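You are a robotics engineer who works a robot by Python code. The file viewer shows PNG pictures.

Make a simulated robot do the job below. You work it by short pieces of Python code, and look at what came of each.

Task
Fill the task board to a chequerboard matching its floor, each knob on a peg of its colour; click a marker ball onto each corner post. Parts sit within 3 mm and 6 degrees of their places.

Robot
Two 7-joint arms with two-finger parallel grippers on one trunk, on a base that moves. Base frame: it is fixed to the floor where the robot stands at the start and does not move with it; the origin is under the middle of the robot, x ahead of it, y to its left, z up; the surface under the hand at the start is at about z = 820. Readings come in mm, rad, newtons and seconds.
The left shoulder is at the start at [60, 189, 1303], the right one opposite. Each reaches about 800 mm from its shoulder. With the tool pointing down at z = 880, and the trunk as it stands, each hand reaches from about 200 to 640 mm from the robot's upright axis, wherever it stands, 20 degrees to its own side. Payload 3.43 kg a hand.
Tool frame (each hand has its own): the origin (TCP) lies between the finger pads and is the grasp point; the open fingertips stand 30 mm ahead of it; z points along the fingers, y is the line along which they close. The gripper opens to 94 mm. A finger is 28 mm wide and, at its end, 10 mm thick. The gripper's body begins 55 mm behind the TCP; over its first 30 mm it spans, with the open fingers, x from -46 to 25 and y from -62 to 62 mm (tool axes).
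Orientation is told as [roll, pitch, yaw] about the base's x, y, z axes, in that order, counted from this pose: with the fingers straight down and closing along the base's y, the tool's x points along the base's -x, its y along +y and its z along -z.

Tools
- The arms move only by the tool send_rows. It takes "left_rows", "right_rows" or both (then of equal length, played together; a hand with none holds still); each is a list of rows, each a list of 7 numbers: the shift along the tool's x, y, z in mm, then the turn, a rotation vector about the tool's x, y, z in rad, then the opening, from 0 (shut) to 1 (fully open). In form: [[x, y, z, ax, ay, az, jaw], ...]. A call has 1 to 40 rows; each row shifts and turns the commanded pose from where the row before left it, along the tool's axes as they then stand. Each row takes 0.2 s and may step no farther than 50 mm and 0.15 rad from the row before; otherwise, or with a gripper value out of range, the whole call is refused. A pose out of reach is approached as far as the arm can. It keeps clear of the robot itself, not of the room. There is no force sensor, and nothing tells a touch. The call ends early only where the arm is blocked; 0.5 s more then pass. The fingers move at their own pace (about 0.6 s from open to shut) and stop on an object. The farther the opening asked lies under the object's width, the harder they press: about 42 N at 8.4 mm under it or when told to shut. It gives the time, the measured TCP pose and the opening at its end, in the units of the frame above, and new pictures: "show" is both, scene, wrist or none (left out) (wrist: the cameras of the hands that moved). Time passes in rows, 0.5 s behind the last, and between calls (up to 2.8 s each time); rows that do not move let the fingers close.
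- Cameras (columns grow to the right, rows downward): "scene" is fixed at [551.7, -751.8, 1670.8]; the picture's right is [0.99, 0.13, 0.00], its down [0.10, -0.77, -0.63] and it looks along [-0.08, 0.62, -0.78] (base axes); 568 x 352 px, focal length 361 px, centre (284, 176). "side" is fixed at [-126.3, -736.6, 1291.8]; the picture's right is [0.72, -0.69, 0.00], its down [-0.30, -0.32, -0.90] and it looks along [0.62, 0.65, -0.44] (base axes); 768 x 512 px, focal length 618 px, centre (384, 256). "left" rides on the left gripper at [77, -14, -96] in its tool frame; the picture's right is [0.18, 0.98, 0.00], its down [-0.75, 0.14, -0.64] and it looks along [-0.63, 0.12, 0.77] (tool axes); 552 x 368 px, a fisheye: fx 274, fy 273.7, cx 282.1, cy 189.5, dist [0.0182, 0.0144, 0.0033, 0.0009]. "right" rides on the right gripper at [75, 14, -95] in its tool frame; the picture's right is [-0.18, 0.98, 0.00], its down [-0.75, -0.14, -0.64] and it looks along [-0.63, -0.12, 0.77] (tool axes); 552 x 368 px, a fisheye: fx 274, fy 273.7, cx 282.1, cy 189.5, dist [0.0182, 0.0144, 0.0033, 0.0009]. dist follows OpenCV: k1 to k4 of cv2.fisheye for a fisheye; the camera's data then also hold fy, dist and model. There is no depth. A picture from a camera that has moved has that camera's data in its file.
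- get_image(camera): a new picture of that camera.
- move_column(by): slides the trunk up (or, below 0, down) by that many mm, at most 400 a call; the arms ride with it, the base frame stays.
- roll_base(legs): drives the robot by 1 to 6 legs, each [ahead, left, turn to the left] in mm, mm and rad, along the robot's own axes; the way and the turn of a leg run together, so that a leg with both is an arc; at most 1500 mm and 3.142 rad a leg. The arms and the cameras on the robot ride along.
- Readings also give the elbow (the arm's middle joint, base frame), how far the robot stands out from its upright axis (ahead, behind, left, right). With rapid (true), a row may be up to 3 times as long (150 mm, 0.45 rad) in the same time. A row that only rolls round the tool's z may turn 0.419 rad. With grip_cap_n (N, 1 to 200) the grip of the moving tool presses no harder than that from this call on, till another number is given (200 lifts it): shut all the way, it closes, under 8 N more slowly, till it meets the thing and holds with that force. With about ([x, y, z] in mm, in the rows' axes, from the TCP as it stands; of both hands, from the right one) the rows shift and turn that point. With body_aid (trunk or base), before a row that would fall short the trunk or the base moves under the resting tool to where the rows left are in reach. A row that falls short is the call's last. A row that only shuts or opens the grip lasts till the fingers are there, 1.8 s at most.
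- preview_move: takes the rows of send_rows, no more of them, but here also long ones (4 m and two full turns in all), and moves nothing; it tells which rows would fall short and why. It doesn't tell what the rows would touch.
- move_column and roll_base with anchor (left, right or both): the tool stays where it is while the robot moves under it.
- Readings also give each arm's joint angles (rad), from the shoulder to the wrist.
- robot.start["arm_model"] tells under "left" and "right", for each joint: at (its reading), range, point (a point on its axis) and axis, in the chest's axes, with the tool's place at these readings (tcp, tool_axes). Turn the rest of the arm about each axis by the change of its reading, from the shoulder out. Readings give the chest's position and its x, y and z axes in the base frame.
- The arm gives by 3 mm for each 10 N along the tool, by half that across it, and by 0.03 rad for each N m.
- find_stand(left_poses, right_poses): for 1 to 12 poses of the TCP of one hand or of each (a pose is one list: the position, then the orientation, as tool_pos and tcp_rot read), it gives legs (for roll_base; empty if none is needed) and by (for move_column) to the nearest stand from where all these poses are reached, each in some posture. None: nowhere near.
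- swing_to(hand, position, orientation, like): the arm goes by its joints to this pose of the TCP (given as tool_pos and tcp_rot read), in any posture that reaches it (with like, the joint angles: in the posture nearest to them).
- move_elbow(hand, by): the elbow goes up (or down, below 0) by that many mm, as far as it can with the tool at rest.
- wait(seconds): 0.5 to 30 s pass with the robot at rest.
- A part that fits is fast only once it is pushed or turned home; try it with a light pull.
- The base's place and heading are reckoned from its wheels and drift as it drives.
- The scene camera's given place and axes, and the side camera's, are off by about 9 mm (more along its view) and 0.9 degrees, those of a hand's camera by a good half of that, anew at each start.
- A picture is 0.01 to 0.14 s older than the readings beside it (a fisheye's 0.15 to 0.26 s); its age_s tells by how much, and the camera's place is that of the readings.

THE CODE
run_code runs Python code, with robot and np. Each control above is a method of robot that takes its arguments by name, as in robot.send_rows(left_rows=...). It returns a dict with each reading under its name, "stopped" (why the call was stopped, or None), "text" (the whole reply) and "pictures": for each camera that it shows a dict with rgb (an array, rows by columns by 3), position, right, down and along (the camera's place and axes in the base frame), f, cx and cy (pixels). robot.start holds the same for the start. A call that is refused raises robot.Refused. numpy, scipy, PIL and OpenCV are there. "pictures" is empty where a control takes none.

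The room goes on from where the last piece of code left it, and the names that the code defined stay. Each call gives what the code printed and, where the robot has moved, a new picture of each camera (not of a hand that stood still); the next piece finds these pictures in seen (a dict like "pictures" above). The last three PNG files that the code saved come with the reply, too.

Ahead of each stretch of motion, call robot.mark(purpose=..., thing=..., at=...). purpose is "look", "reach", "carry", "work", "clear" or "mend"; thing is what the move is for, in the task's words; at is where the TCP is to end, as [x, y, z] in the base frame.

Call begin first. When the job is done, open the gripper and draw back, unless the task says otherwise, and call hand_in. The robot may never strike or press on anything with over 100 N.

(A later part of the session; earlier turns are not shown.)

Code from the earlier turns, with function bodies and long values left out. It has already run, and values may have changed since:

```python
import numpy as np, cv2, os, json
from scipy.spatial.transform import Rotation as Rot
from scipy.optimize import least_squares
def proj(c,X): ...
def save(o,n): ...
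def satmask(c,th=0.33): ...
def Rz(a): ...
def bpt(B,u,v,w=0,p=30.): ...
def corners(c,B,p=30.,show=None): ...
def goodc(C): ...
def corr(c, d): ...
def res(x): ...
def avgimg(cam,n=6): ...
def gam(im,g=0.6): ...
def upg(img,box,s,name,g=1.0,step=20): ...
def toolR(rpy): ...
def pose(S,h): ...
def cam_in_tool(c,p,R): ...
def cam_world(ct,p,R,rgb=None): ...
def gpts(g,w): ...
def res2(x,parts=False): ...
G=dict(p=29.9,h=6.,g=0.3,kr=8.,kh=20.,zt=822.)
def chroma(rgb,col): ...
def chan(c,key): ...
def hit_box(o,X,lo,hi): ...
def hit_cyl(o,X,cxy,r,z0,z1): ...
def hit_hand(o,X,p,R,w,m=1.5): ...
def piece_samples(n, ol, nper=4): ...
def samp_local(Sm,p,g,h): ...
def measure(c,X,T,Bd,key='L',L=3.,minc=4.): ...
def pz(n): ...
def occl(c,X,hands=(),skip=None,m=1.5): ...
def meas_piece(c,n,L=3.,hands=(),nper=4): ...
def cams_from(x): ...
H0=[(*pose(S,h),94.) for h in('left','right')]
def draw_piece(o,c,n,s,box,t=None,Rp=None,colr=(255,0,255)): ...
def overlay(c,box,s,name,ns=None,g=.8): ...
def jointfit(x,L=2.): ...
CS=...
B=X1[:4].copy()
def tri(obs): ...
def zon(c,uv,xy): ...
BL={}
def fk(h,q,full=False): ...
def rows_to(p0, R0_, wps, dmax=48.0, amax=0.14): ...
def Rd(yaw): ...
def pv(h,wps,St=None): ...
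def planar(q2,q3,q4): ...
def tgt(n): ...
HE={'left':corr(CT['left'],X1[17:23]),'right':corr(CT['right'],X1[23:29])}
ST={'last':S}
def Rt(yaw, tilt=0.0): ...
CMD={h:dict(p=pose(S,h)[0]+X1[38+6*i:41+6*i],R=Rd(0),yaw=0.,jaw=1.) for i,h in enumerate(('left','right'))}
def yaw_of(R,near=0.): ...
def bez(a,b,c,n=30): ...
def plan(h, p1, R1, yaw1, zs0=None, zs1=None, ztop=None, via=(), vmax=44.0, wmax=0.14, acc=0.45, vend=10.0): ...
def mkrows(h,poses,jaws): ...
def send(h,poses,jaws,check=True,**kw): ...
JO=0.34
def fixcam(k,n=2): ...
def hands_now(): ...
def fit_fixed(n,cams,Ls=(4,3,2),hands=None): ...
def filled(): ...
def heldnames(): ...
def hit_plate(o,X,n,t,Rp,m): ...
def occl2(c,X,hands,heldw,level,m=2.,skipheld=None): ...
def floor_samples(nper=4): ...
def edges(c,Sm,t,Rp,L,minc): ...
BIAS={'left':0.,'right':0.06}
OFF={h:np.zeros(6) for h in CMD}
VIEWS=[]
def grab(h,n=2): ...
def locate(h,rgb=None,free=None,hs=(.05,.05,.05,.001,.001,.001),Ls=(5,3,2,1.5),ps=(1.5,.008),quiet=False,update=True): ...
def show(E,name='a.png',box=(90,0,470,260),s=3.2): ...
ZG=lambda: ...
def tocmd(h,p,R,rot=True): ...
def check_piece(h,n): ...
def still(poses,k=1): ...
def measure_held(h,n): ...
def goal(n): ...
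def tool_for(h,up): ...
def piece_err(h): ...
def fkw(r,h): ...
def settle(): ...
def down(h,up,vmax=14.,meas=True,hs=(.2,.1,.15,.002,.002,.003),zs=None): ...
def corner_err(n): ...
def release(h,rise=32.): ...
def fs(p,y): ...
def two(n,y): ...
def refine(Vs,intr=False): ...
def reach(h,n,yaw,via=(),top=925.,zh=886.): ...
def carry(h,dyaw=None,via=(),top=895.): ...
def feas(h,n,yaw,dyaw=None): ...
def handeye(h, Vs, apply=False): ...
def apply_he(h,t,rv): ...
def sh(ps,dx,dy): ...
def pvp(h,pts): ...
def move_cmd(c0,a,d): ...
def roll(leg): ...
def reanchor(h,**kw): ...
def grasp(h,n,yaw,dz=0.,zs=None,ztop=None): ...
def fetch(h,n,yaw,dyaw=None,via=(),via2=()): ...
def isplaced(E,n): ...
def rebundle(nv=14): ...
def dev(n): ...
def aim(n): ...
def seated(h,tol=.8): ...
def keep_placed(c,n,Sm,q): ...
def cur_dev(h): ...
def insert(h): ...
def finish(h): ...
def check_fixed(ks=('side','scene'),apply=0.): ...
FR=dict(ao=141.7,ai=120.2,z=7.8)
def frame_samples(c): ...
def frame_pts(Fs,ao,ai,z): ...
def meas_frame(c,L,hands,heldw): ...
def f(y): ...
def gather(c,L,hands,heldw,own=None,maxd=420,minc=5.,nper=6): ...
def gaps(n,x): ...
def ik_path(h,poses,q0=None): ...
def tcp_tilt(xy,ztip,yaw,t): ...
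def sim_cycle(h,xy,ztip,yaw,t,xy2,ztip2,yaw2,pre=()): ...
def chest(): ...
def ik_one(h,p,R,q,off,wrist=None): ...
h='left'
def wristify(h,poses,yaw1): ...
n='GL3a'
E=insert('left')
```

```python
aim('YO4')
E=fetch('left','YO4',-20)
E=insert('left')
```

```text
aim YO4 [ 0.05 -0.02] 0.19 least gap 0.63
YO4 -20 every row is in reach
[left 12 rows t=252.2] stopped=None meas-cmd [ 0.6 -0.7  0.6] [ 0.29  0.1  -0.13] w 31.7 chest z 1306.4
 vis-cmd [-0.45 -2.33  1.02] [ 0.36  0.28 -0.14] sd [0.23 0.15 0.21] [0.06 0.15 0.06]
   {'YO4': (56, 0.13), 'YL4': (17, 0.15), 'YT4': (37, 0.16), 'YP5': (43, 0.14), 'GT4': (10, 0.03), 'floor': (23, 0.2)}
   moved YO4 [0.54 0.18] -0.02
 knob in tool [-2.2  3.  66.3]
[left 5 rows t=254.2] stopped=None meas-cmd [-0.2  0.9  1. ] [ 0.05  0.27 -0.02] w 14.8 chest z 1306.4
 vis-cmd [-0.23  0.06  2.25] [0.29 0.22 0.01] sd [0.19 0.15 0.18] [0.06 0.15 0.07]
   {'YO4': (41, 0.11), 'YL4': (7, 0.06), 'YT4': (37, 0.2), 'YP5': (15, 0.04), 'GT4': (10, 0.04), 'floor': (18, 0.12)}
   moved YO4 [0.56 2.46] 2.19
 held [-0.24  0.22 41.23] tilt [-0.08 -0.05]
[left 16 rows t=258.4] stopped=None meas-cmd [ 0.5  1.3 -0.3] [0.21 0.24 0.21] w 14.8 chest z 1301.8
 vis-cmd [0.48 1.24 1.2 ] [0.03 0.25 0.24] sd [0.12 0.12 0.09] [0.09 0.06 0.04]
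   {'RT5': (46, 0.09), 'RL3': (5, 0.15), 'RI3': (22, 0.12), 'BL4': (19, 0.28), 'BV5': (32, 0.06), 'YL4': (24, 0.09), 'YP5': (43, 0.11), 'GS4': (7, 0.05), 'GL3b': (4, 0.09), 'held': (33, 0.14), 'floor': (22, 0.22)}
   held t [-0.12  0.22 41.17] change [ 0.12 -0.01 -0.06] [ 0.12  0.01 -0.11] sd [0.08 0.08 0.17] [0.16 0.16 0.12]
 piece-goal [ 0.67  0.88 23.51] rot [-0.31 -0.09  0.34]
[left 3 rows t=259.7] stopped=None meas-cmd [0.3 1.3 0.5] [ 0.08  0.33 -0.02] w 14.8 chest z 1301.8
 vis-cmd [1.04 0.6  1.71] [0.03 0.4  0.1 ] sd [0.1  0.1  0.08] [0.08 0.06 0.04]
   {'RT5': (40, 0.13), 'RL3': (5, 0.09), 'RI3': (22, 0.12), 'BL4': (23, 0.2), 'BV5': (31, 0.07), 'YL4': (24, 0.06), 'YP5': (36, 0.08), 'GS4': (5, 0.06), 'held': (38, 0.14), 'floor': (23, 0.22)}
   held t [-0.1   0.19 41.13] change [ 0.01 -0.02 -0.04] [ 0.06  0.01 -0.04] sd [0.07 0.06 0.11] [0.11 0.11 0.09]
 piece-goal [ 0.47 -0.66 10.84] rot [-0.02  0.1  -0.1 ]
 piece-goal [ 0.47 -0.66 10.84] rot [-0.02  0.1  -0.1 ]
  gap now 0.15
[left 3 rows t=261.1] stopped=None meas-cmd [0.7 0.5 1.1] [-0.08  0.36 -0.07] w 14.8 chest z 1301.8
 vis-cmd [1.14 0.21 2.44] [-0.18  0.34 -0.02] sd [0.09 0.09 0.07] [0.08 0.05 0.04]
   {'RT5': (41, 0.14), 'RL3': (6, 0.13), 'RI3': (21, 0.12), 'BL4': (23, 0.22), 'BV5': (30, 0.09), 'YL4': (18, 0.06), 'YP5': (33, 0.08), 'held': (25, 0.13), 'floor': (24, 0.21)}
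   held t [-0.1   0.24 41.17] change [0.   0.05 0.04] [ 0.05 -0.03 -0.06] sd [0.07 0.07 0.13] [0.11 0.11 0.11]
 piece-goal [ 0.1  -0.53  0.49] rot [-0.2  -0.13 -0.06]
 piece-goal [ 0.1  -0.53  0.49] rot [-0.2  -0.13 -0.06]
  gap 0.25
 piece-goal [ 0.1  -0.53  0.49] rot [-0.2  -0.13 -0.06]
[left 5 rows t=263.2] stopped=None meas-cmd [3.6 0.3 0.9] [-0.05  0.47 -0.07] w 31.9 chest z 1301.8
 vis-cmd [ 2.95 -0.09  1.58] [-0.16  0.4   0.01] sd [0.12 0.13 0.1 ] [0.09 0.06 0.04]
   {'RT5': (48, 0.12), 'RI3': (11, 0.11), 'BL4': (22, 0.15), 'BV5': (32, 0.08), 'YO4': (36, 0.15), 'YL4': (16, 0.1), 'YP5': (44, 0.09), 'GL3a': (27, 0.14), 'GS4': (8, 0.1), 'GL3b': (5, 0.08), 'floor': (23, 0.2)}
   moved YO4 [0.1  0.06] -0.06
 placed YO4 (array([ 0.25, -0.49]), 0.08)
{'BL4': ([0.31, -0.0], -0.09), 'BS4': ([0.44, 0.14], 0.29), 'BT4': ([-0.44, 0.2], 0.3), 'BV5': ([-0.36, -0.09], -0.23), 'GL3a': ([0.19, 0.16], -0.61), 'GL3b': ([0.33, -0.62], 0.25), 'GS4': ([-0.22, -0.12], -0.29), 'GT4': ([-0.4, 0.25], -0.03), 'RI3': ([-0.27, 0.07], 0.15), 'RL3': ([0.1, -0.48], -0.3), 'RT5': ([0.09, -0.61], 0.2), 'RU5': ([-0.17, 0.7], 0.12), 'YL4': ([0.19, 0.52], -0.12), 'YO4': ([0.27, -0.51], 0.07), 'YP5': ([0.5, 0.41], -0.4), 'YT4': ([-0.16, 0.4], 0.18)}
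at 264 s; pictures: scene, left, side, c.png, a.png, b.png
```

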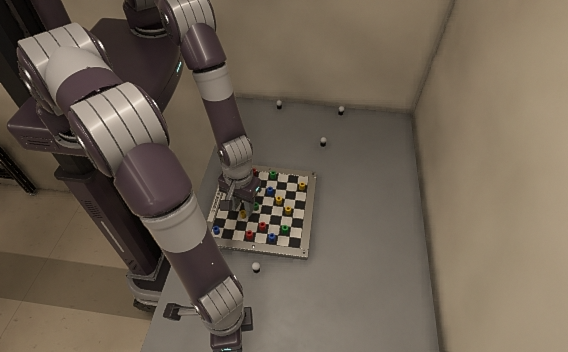

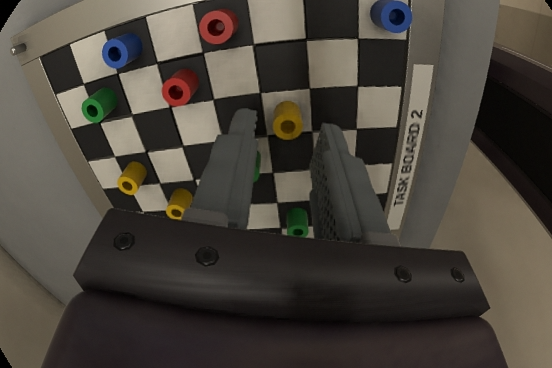

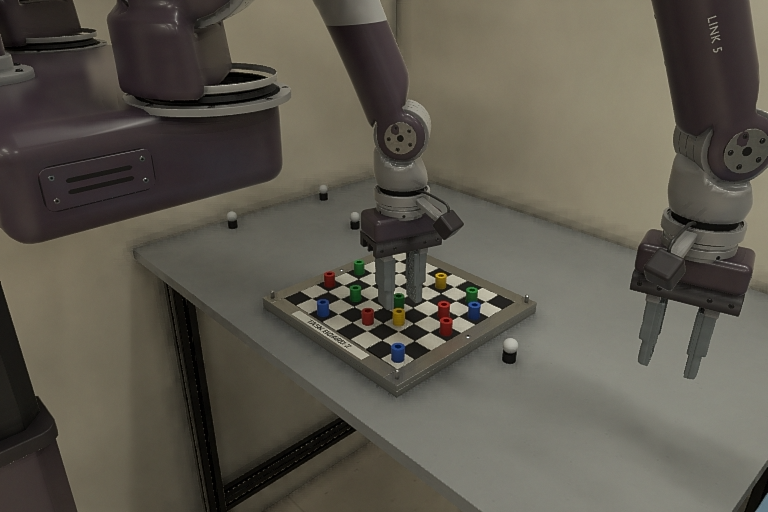

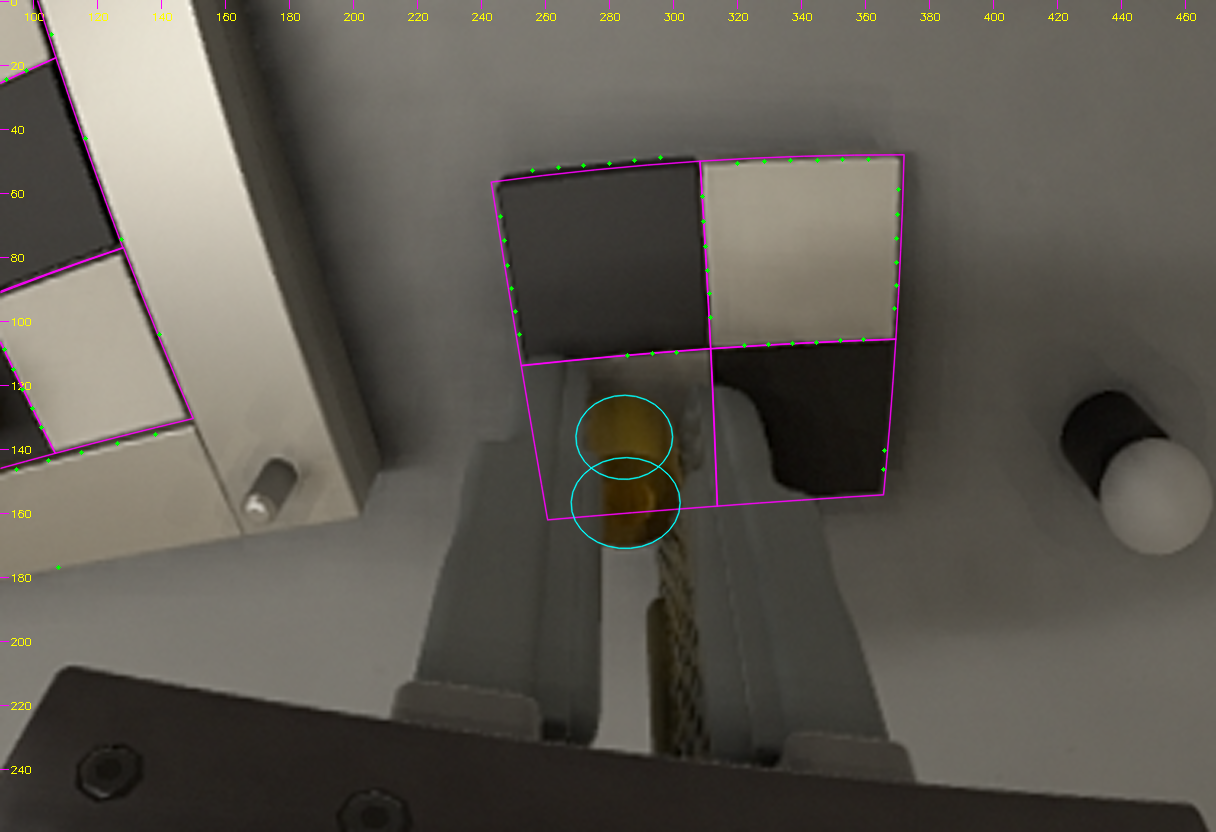

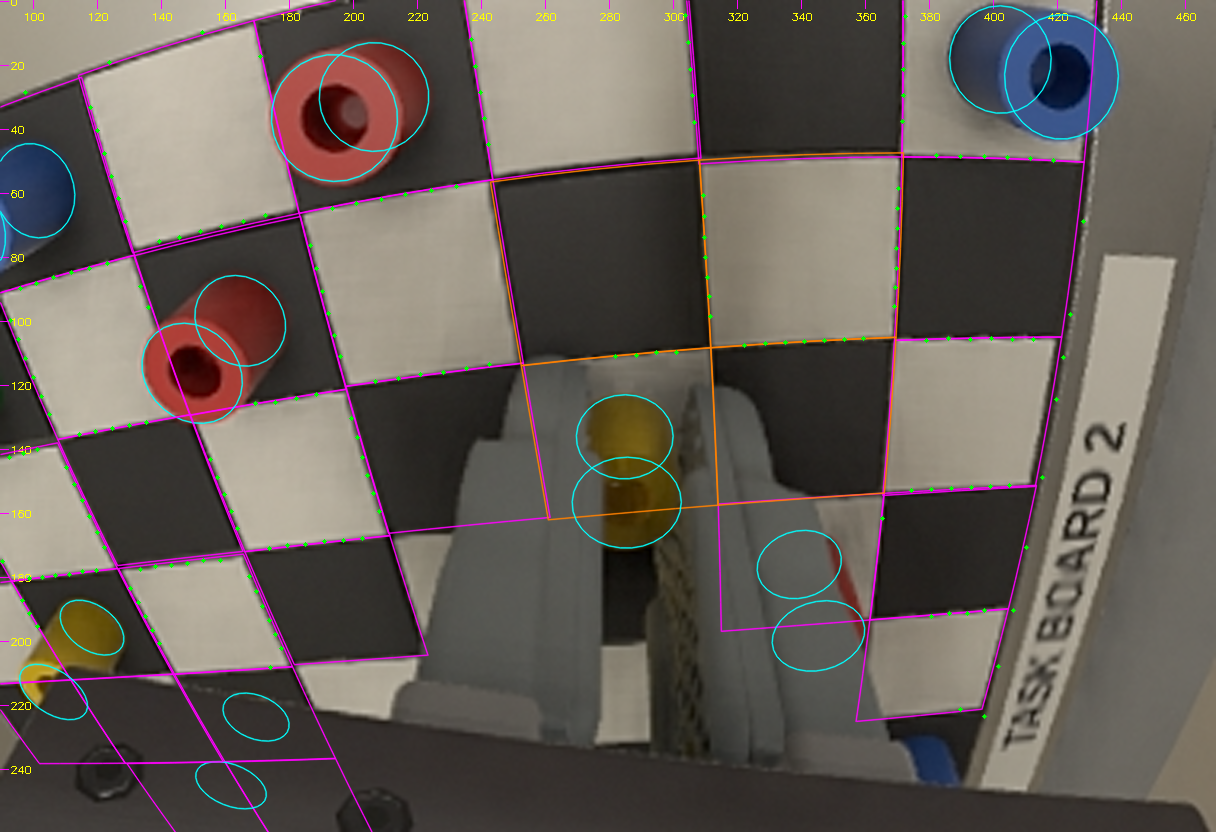

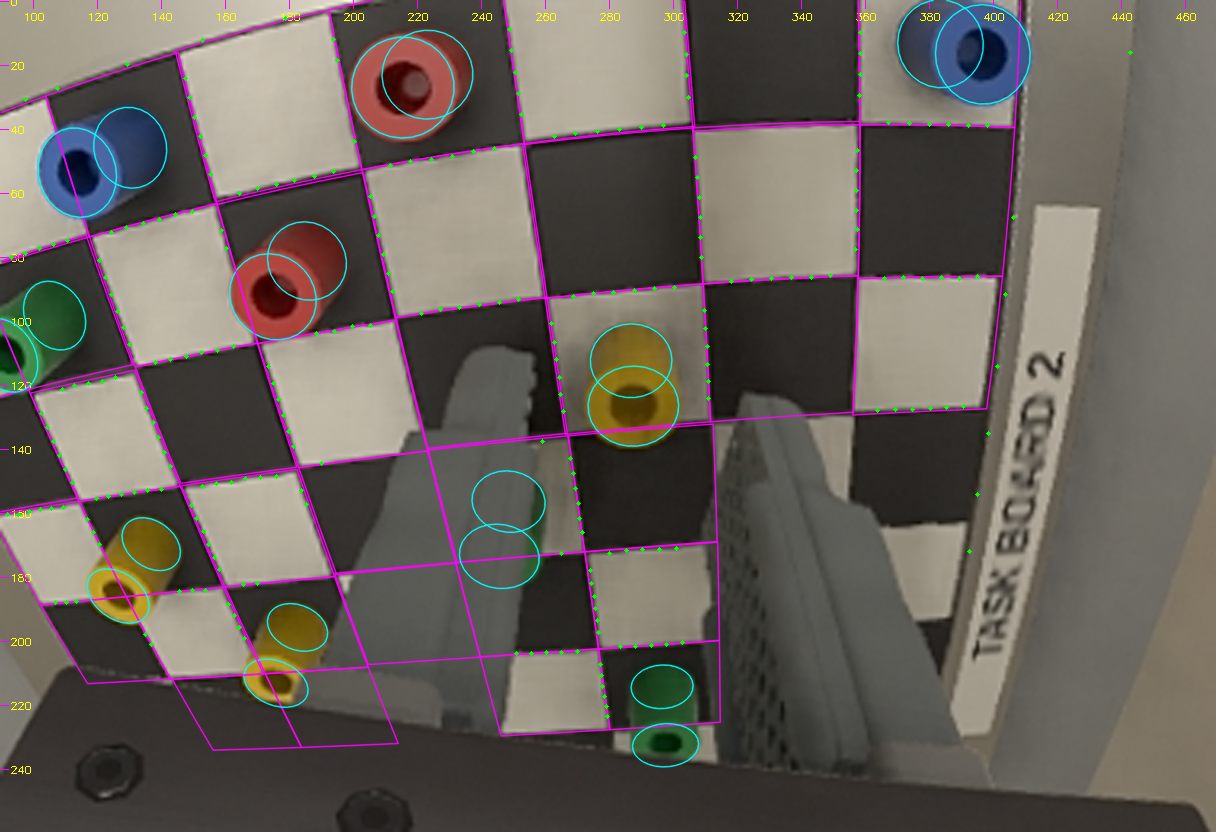

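```python
MK=dict(rs=9.6,zs=23.,rc=8.7,hc=16.)
def mk_samples(o,base,ax,m=MK,ns=40):
    # silhouette points of sphere and collar as functions of the parameters; returns descriptors
    out=[(0,a) for a in np.linspace(0,2*np.pi,ns,endpoint=False)]
    out+=[(1,s*t) for s in(-1,1) for t in np.linspace(.12,.8,6)]
    out+=[(2,a) for a in np.linspace(-1.3,1.3,12)]
    return np.array(out)
def mk_pts(D,o,base,ax,m):
    C=base+ax*m['zs']; v=o-C; d=np.linalg.norm(v); v=v/d
    e1=np.cross(ax,v); e1/=np.linalg.norm(e1); e2=np.cross(v,e1); f=np.cross(e1,ax)
    k=D[:,0]; a=D[:,1][:,None]
    N0=np.cos(a)*e1+np.sin(a)*e2; X0=C+v*m['rs']**2/d+N0*m['rs']*np.sqrt(1-(m['rs']/d)**2); T0=-np.sin(a)*e1+np.cos(a)*e2
    w=o-base; dh=np.linalg.norm(w-(w@ax)*ax); cs=min(.95,m['rc']/dh); N1=np.sign(a)*e1*np.sqrt(1-cs**2)+f*cs
    X1_=base+ax*np.abs(a)*m['hc']+N1*m['rc']; T1=np.tile(ax,(len(D),1))
    N2=np.cos(a)*f+np.sin(a)*e1; X2=base+N2*m['rc']; T2=-np.sin(a)*f+np.cos(a)*e1
    s=lambda A,B_,C_:np.where(k[:,None]==0,A,np.where(k[:,None]==1,B_,C_))
    return s(X0,X1_,X2),s(T0,T1,T2),s(-N0,N1,N2)
def hit_sph(o,X,C,r):
    d=X-o; L=np.linalg.norm(d,axis=1); d=d/L[:,None]; t=d@(C-o); q=np.linalg.norm(o+d*t[:,None]-C,axis=1)
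    return (q<r)&(t<L)
def meas_marker(c,base,ax,L,hands,m=MK,minc=4.,hm=1.):
    o=c['position']; D=mk_samples(o,base,ax); X,T,N=mk_pts(D,o,base,ax,m)
    uv,nn,ok,b=measure(c,X,T,N,'L',L,minc)
    ok&=~((D[:,0]>0)&hit_sph(o,X,base+ax*m['zs'],m['rs']+1.))&((X-o)@c['along']>15)
    for p,R,w in hands: ok&=~hit_hand(o,X,p,R,w,hm)
    return D[ok],uv[ok],nn[ok]
UP=np.array([0,0,1.])
MB={k:np.r_[v[:2],G['zt']] for k,v in BL.items()}
def views_of(k,dmax=230):
    return [V for V in VIEWS if np.linalg.norm(V['cam']['position']-MB[k])<dmax and 15<proj(V['cam'],MB[k]+[0,0,15])[0]<537 and 12<proj(V['cam'],MB[k]+[0,0,15])[1]<215 and V['sd'][:3].max()<.5]
for L in(4,2.5,1.5):
    ob=[(k,V['cam'],meas_marker(V['cam'],MB[k],UP,L,[(V['p'],V['R'],V['w'])],hm=2)) for k in MB for V in views_of(k)]
    ob=[o for o in ob if len(o[2][0])>12]
    for k in MB:
        for cc in (CS['side'],CS['scene'],CS['left']):
            if k=='b4' and cc is CS['left']: continue
            ob.append((k,cc,meas_marker(cc,MB[k],UP,min(L,2),H0)))
    ks=list(MB)
    def f(y):
        m=dict(rs=y[0],zs=y[1],rc=y[2],hc=16.)
        return np.concatenate([((proj(c,mk_pts(q[0],c['position'],np.r_[y[3+2*ks.index(k):5+2*ks.index(k)],G['zt']],UP,m)[0])-q[1])*q[2]).sum(1) for k,c,q in ob if len(q[0])])
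    rr=least_squares(f,np.r_[MK['rs'],MK['zs'],MK['rc'],np.ravel([MB[k][:2] for k in ks])],loss='cauchy',f_scale=.3)
    MK.update(rs=rr.x[0],zs=rr.x[1],rc=rr.x[2])
    for i,k in enumerate(ks): MB[k][:2]=rr.x[3+2*i:5+2*i]
print(MK,MB,np.median(abs(rr.fun)),[sum(1 for o in ob if o[0]==k) for k in ks])
def crop(c,X,r=22,s=7,g=.7):
    u=proj(c,X); x,y=int(u[0]),int(u[1]); im=np.pad(c['rgb'],((60,60),(60,60),(0,0)))
    o=gam(cv2.resize(im[y+60-r:y+60+r,x+60-r:x+60+r].astype(np.float32),None,fx=s,fy=s,interpolation=cv2.INTER_CUBIC),g).copy()
    return o,(lambda P:((proj(c,P)-[x-r,y-r]+.5)*s))
def dots(o,f,P,colr=(255,0,255)):
    for u in f(P): cv2.circle(o,(int(u[0]),int(u[1])),1,colr,-1)
tiles=[]
for k,c,q in [o for o in ob if o[1].get('model')=='fisheye' and len(o[2][0])>30][::3][:8]:
    o,f_=crop(c,MB[k]+[0,0,15],36,5); dots(o,f_,mk_pts(mk_samples(0,0,0),c['position'],MB[k],UP,MK)[0]); tiles.append(o)
while len(tiles)<8: tiles.append(tiles[0]*0)
save(np.vstack([np.hstack(tiles[:4]),np.hstack(tiles[4:8])]),'a.png')
PO=dict(a=131.5,r=3.,h=12.)
def post(sx,sy): return np.array([sx*PO['a'],sy*PO['a'],FR['z']])@Rz(B[3]).T+B[:3]
def post_tiles():
    rows=[]
    for sx,sy in((1,1),(1,-1),(-1,1),(-1,-1)):
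        P=post(sx,sy); Vs=[V for V in VIEWS if 20<proj(V['cam'],P)[0]<530 and 14<proj(V['cam'],P)[1]<200 and V['sd'][:3].max()<.25 and not hit_hand(V['cam']['position'],np.array([P,P+[0,0,12]]),V['p'],V['R'],V['w'],4).any()]
        Vs=sorted(Vs,key=lambda V:np.linalg.norm(V['cam']['position']-P))[:9:2]; t=[]
        for V in Vs:
            o,f_=crop(V['cam'],P+[0,0,6],20,7); a=np.linspace(0,2*np.pi,24)
            for z in(0,PO['h']-1.5): dots(o,f_,P+np.c_[PO['r']*np.cos(a),PO['r']*np.sin(a),a*0+z])
            dots(o,f_,np.array([P+[0,0,PO['h']]]),(255,0,0)); t.append(o)
        while len(t)<5: t.append(t[0]*0)
        rows.append(np.hstack(t))
    save(np.vstack(rows),'b.png')
post_tiles()
```

```text
{'rs': np.float64(9.71372073157801), 'zs': np.float64(21.966230764405758), 'rc': np.float64(8.94138607616194), 'hc': 16.0} {'b1': array([414.024, 260.952, 819.8  ]), 'b2': array([635.916, 260.984, 819.8  ]), 'b3': array([583.672,  97.527, 819.8  ]), 'b4': array([ 446.503, -365.285,  819.8  ])} 0.27049906497244247 [3, 3, 9, 14]
at 264 s; pictures: a.png, b.png
```

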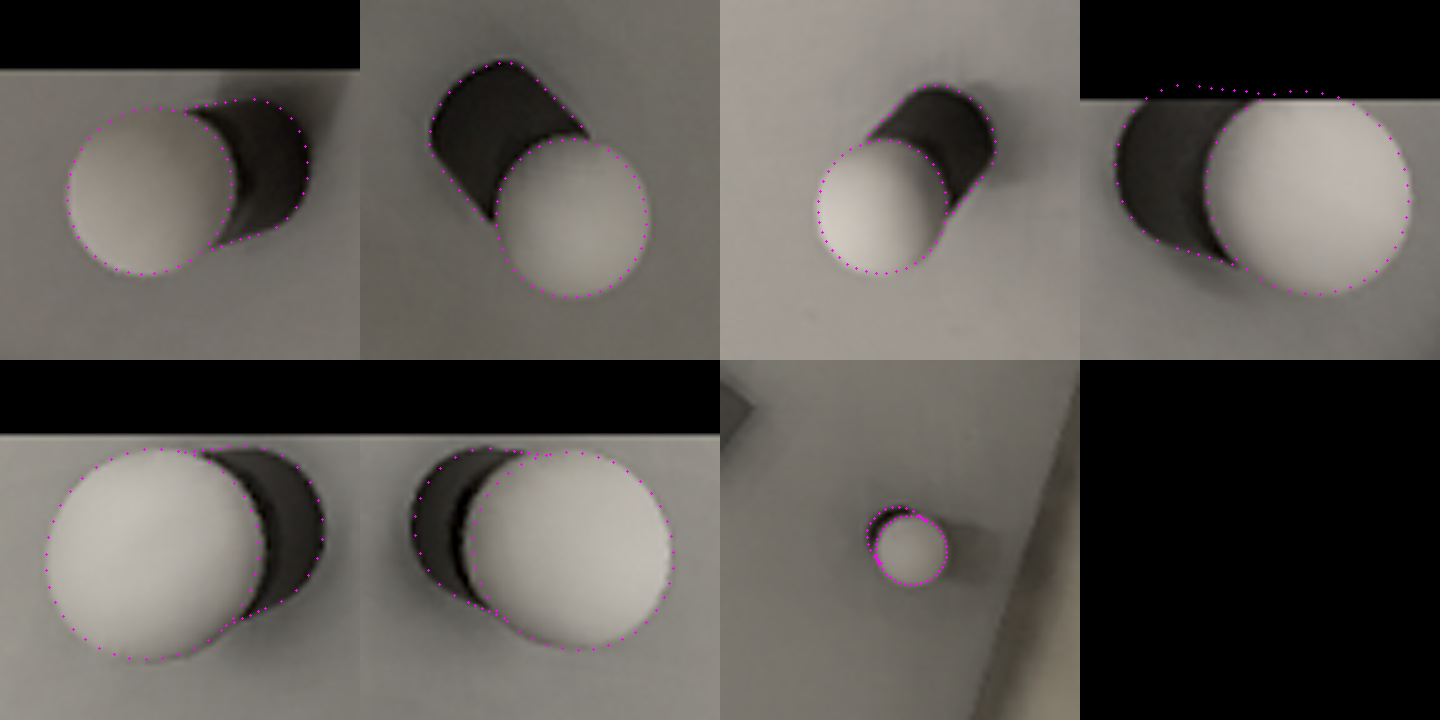

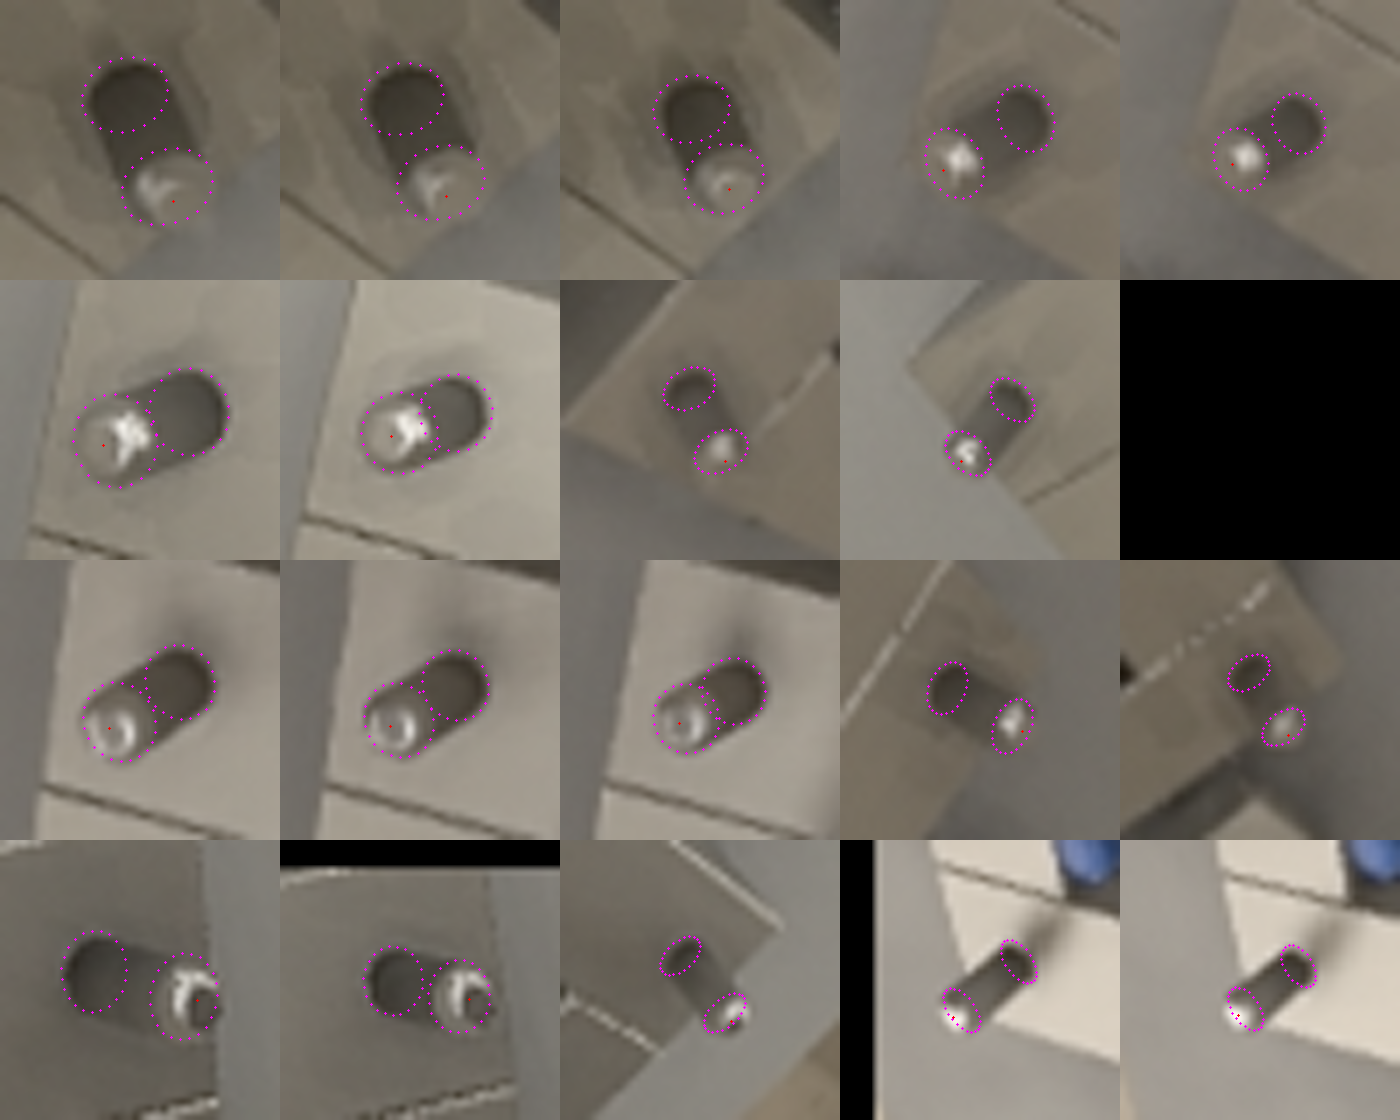

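```python
import inspect
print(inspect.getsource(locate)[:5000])
cs=fixcam('side'); cc=fixcam('scene')
upg(cs['rgb'],(0,0,768,512),1.6,'a.png',.9,50); upg(cc['rgb'],(0,0,568,352),2.2,'b.png',.9,50)
```

```text
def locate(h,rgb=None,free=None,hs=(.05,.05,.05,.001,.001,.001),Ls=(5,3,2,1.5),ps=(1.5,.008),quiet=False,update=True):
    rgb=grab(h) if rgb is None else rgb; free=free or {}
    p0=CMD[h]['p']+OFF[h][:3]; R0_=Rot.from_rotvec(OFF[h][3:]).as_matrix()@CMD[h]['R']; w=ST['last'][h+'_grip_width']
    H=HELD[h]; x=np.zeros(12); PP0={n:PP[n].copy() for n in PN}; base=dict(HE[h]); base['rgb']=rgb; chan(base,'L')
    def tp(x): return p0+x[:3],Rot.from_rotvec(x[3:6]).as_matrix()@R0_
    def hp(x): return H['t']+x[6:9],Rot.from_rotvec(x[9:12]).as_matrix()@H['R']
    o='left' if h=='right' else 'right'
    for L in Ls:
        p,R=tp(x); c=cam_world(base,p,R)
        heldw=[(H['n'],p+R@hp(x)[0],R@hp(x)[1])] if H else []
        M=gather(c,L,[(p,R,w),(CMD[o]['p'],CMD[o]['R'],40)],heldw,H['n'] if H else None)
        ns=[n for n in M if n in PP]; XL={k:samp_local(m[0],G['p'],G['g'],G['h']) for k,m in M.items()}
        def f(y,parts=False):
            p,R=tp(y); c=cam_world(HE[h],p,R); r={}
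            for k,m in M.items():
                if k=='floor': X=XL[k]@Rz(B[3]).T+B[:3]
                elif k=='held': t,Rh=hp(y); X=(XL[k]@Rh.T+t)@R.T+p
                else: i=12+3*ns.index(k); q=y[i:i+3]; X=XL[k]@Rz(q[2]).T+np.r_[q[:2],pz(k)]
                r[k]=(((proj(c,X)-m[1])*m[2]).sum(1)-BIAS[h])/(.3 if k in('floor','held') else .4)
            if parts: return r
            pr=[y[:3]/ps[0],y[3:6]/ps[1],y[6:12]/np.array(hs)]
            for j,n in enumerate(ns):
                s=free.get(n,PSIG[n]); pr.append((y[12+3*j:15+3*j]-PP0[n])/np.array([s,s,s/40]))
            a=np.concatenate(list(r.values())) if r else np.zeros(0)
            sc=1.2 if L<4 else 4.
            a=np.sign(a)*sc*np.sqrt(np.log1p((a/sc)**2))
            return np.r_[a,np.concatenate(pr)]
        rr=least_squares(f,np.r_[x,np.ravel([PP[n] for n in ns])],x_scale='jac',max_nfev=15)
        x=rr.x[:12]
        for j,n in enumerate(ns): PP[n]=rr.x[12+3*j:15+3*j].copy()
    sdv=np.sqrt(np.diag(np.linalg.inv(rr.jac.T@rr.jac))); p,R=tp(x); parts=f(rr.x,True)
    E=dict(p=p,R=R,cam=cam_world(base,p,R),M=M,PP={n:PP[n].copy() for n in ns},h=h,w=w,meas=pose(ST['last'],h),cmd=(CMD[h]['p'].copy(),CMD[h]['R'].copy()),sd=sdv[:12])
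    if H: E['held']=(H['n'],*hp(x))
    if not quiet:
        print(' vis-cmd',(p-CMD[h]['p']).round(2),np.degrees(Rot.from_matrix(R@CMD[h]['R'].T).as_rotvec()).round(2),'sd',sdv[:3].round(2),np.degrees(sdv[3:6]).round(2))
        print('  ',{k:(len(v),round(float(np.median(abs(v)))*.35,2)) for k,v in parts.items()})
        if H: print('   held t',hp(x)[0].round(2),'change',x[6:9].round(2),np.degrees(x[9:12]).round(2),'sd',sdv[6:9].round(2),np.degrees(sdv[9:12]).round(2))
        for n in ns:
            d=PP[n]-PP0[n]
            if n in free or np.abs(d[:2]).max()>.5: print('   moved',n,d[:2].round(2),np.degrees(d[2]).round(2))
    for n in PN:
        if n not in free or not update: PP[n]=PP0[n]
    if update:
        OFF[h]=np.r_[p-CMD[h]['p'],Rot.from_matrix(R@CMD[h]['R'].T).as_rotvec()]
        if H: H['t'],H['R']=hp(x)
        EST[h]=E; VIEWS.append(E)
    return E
at 264 s; pictures: a.png, b.png
```

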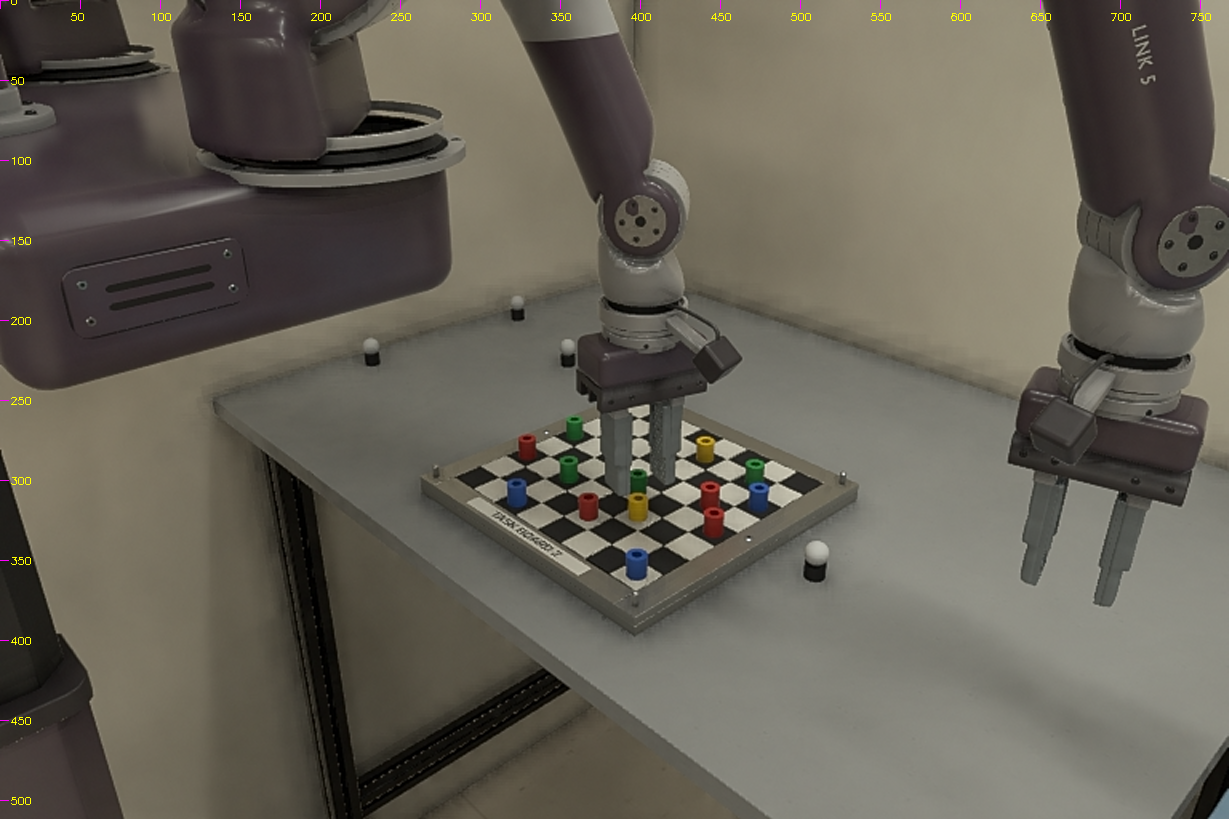

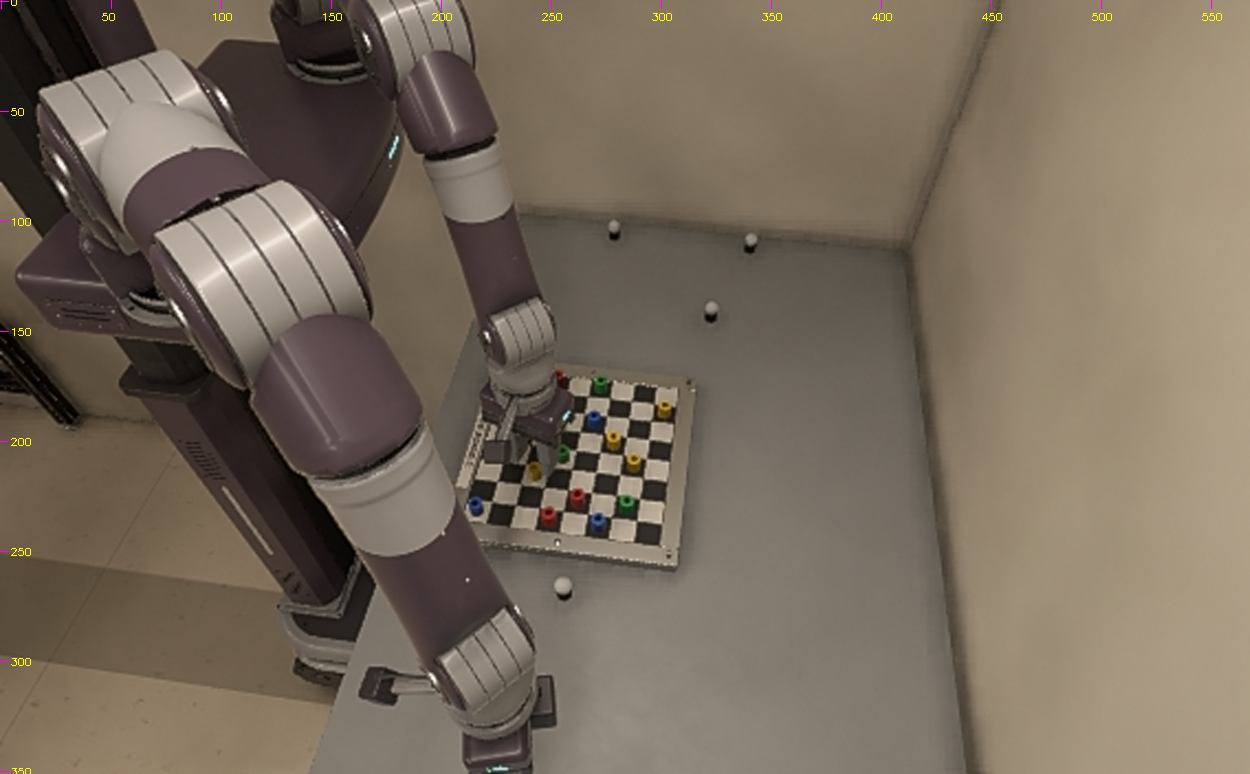

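```python
for E in VIEWS:
    if E['h']=='left':
        d=E['p']-E['meas'][0]; rv=np.degrees(Rot.from_matrix(E['R']@E['meas'][1].T).as_rotvec())
        print(E['p'].round(0),round(yaw_of(E['R'])),d.round(1),rv.round(2),'cmd',(E['p']-E['cmd'][0]).round(1),E['sd'][:3].round(2))
print(pvp('left',[((584,97,900),45),((584,97,853),45),((584,97,925),45),((297,-309,925),45),((297,-309,862),45)]))
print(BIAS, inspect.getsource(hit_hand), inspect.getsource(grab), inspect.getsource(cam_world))
```

```text
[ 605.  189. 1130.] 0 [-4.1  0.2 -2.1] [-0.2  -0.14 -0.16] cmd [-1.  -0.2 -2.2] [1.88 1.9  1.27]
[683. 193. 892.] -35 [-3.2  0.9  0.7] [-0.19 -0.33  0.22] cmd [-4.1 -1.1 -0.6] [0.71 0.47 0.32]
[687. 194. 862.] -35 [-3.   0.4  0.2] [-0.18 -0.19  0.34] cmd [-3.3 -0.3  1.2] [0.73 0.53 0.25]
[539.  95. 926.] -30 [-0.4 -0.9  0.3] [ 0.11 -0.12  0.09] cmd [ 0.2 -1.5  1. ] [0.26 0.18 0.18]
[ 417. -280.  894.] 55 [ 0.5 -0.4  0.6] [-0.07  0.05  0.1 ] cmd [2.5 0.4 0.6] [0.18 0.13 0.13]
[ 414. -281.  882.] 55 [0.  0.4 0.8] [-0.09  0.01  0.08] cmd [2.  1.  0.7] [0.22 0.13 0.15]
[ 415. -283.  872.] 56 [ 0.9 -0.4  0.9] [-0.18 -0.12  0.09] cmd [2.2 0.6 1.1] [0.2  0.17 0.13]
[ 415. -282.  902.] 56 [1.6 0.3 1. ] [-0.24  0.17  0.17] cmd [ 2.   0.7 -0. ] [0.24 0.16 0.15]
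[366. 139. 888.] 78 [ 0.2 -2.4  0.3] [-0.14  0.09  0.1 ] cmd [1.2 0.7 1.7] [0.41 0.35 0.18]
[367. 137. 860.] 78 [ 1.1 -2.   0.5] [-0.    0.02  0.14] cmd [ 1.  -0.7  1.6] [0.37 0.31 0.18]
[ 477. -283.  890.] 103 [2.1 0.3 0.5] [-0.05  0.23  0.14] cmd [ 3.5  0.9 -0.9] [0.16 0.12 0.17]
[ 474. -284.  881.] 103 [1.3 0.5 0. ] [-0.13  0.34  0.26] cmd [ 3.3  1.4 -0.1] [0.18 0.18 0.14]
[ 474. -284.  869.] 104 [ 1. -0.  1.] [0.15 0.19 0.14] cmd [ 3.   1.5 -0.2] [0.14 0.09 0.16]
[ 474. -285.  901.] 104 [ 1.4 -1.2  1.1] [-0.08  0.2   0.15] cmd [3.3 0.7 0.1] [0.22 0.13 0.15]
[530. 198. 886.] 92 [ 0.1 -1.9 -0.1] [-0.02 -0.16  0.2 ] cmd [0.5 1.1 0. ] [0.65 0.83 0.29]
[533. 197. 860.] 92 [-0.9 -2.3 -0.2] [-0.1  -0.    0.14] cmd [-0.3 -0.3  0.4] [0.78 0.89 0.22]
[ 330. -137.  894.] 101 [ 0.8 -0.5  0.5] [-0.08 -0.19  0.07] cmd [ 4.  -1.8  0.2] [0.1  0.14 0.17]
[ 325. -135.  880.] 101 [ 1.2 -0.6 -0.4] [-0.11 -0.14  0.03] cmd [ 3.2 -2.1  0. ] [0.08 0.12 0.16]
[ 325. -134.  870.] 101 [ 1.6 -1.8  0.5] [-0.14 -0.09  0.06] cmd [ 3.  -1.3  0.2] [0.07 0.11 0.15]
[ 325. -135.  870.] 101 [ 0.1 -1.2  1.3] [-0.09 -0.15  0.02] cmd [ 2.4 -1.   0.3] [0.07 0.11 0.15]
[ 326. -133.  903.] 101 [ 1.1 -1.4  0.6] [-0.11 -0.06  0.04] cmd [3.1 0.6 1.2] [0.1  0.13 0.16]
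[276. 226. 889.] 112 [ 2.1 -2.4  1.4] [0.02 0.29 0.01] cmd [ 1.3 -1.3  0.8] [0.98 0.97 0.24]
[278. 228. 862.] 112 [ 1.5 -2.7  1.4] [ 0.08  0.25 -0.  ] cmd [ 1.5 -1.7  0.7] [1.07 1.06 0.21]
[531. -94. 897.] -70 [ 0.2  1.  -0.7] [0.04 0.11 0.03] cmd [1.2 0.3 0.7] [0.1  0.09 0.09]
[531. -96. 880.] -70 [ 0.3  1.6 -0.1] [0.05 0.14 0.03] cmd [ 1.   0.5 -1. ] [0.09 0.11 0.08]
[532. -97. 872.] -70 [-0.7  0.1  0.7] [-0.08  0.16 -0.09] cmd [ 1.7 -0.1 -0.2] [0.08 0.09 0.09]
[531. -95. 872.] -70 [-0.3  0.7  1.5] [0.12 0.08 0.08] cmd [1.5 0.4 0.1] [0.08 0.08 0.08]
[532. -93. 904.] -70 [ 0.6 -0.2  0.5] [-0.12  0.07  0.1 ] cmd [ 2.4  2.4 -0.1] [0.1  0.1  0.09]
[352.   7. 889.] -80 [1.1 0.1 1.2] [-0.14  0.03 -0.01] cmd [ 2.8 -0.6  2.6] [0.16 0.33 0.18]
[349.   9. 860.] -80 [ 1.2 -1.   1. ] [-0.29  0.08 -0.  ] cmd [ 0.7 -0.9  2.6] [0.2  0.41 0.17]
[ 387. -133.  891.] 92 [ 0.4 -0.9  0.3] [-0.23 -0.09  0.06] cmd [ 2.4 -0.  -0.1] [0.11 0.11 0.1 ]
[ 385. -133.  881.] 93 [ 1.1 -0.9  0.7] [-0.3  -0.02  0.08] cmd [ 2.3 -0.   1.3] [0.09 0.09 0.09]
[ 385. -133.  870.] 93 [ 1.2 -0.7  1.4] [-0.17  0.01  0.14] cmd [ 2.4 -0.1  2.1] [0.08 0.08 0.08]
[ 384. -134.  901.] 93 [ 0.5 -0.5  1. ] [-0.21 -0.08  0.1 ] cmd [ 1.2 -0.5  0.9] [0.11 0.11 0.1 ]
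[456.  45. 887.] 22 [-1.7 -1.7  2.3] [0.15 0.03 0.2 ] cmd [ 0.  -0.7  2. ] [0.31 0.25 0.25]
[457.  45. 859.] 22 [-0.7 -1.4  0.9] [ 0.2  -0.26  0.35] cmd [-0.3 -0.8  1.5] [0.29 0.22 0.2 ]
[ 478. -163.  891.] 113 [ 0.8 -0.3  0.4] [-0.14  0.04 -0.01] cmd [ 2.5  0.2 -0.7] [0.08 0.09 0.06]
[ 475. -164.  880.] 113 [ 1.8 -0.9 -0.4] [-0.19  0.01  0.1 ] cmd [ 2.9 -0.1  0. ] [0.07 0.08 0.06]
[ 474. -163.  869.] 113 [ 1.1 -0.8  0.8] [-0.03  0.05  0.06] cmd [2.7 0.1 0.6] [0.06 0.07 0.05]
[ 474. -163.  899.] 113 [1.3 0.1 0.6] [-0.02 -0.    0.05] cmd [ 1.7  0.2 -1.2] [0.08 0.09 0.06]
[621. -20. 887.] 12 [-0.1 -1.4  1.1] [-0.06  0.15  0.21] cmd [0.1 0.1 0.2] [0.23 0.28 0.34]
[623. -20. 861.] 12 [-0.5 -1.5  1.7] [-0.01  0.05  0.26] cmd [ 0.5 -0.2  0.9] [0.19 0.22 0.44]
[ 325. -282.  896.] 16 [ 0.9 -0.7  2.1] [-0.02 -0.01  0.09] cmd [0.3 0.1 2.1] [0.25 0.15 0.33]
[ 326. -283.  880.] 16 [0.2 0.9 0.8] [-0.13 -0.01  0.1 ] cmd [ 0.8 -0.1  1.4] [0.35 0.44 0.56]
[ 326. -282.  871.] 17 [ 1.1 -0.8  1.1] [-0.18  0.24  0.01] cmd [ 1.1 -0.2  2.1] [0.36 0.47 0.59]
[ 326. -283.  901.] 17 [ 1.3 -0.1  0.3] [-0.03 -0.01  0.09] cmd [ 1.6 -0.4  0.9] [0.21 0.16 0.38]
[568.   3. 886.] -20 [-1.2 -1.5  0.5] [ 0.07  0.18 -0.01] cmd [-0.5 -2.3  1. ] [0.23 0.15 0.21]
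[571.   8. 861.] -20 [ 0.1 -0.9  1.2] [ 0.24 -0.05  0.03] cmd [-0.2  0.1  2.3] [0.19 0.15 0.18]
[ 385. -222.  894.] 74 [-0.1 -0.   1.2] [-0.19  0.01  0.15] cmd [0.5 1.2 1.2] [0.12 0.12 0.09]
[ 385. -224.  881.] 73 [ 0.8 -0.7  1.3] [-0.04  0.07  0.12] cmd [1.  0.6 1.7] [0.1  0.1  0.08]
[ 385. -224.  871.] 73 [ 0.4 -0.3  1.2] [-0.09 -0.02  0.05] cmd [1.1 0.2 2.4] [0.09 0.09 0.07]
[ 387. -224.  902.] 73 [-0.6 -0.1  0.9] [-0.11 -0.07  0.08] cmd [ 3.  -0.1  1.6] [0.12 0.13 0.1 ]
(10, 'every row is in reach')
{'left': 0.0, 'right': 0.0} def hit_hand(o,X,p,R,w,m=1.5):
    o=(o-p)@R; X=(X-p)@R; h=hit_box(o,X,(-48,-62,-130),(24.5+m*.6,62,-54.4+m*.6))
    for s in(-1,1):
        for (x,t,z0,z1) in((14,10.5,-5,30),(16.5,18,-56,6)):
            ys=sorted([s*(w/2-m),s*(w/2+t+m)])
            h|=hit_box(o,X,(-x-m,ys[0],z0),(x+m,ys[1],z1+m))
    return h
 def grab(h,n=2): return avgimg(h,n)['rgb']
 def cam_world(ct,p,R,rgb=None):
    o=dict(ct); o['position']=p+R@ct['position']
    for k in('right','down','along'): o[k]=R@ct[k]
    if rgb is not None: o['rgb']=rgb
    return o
at 264 s; pictures: scene, side
```

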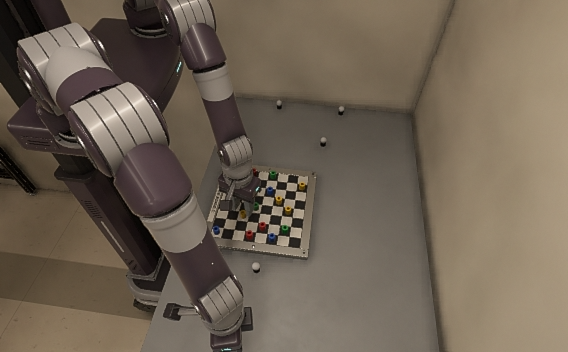

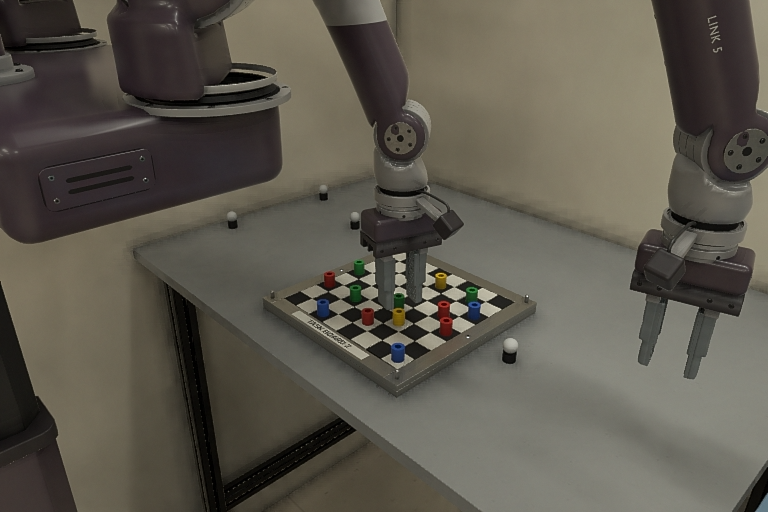

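```python
def mk_fit(c,base,ax,hands,sb=(5,5,1.),sa=1e-4,Ls=(10,6,3,2,1.5),m=None,freem=False,hm=1.):
    # fits a marker's base point (and lean) in one picture; c is the camera in the frame of base/ax
    m=dict(MK if m is None else m); m0=dict(m); b0=np.array(base,float); a0=np.array(ax,float)
    e1=np.cross(a0,[0,1,0]); e1/=np.linalg.norm(e1); e2=np.cross(a0,e1); x=np.zeros(9)
    def par(x):
        a=a0+e1*x[3]+e2*x[4]; mm=dict(m0); mm['rs']+=x[5]; mm['rc']+=x[6]; mm['zs']+=x[7]
        return b0+x[:3],a/np.linalg.norm(a),mm
    sm=np.array([1,1,1.]) if freem else np.array([1e-3]*3)
    for L in Ls:
        b,a,mm=par(x); D,uv,nn=meas_marker(c,b,a,L,hands,mm,hm=hm)
        def f(y,raw=False):
            b,a,mm=par(y); r=(((proj(c,mk_pts(D,c['position'],b,a,mm)[0])-uv)*nn).sum(1)-y[8])/.3
            if raw: return r*.3
            sc=1.5 if L<4 else 6.
            return np.r_[np.sign(r)*sc*np.sqrt(np.log1p((r/sc)**2)),y[:3]/np.array(sb),y[3:5]/sa,y[5:8]/sm,y[8]/.15]
        rr=least_squares(f,x,x_scale='jac'); x=rr.x
    b,a,mm=par(x); sd=np.sqrt(np.diag(np.linalg.inv(rr.jac.T@rr.jac))); r=f(x,True)
    return dict(b=b,a=a,m=mm,D=D,uv=uv,nn=nn,sd=sd,r=r,c=c,bias=x[8],n=[int((D[:,0]==k).sum()) for k in range(3)])
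def mk_show(F,name='a.png',r=45,s=9,g=.7,extra=None):
    c=F['c']; X=F['b']+F['a']*12; o,f=crop(c,X,r,s,g)
    dots(o,f,mk_pts(mk_samples(0,0,0),c['position'],F['b'],F['a'],F['m'])[0])
    u=proj(c,X); x,y=int(u[0]),int(u[1])
    for v in F['uv']: cv2.circle(o,tuple(((v-[x-r,y-r]+.5)*s).astype(int)),2,(0,255,0),-1)
    if extra is not None: dots(o,f,extra,(0,255,255))
    if name: save(o,name)
    return o
def est(h):
    return CMD[h]['p']+OFF[h][:3],Rot.from_rotvec(OFF[h][3:]).as_matrix()@CMD[h]['R']
h='left'
OFF[h]=np.array([0.,-1.,1.,0,0,.002])
tgt=np.r_[MB['b3'][:2],896.]
robot.mark(purpose='reach',thing='marker ball',at=[float(v) for v in np.r_[MB['b3'][:2],853.5]])
p,R=tocmd(h,tgt,Rd(50))
ps=plan(h,p,R,50,ztop=925)
send(h,ps,JO); settle()
pm,Rm=pose(ST['last'],h); print(pm)
rgb=grab(h,3); p,R=est(h); p[2]=pm[2]+.8
c=cam_world(HE[h],p,R,rgb)
F=mk_fit(c,MB['b3'],UP,[(p,R,32)])
print(F['b'],F['sd'][:3],F['n'],np.abs(F['r']).mean(),F['bias'],'tool',(F['b']-p)@R)
mk_show(F); upg(rgb,(0,0,552,368),2,'b.png',.8,50)
MV=[dict(F=F,p=p,R=R,pm=pm,Rm=Rm,h=h)]
```

```text
[left 12 rows t=266.6] stopped=None meas-cmd [ 0.3  0.1 -0.3] [0.33 0.39 0.19] w 31.9 chest z 1301.5
[584.   98.5 894.6]
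[583.328  97.757 819.847] [0.087 0.153 0.388] [40, 6, 12] 0.1525270045266437 0.03245621221596809 tool [ 0.044  0.411 75.553]
at 267 s; pictures: scene, left, side, a.png, b.png
```

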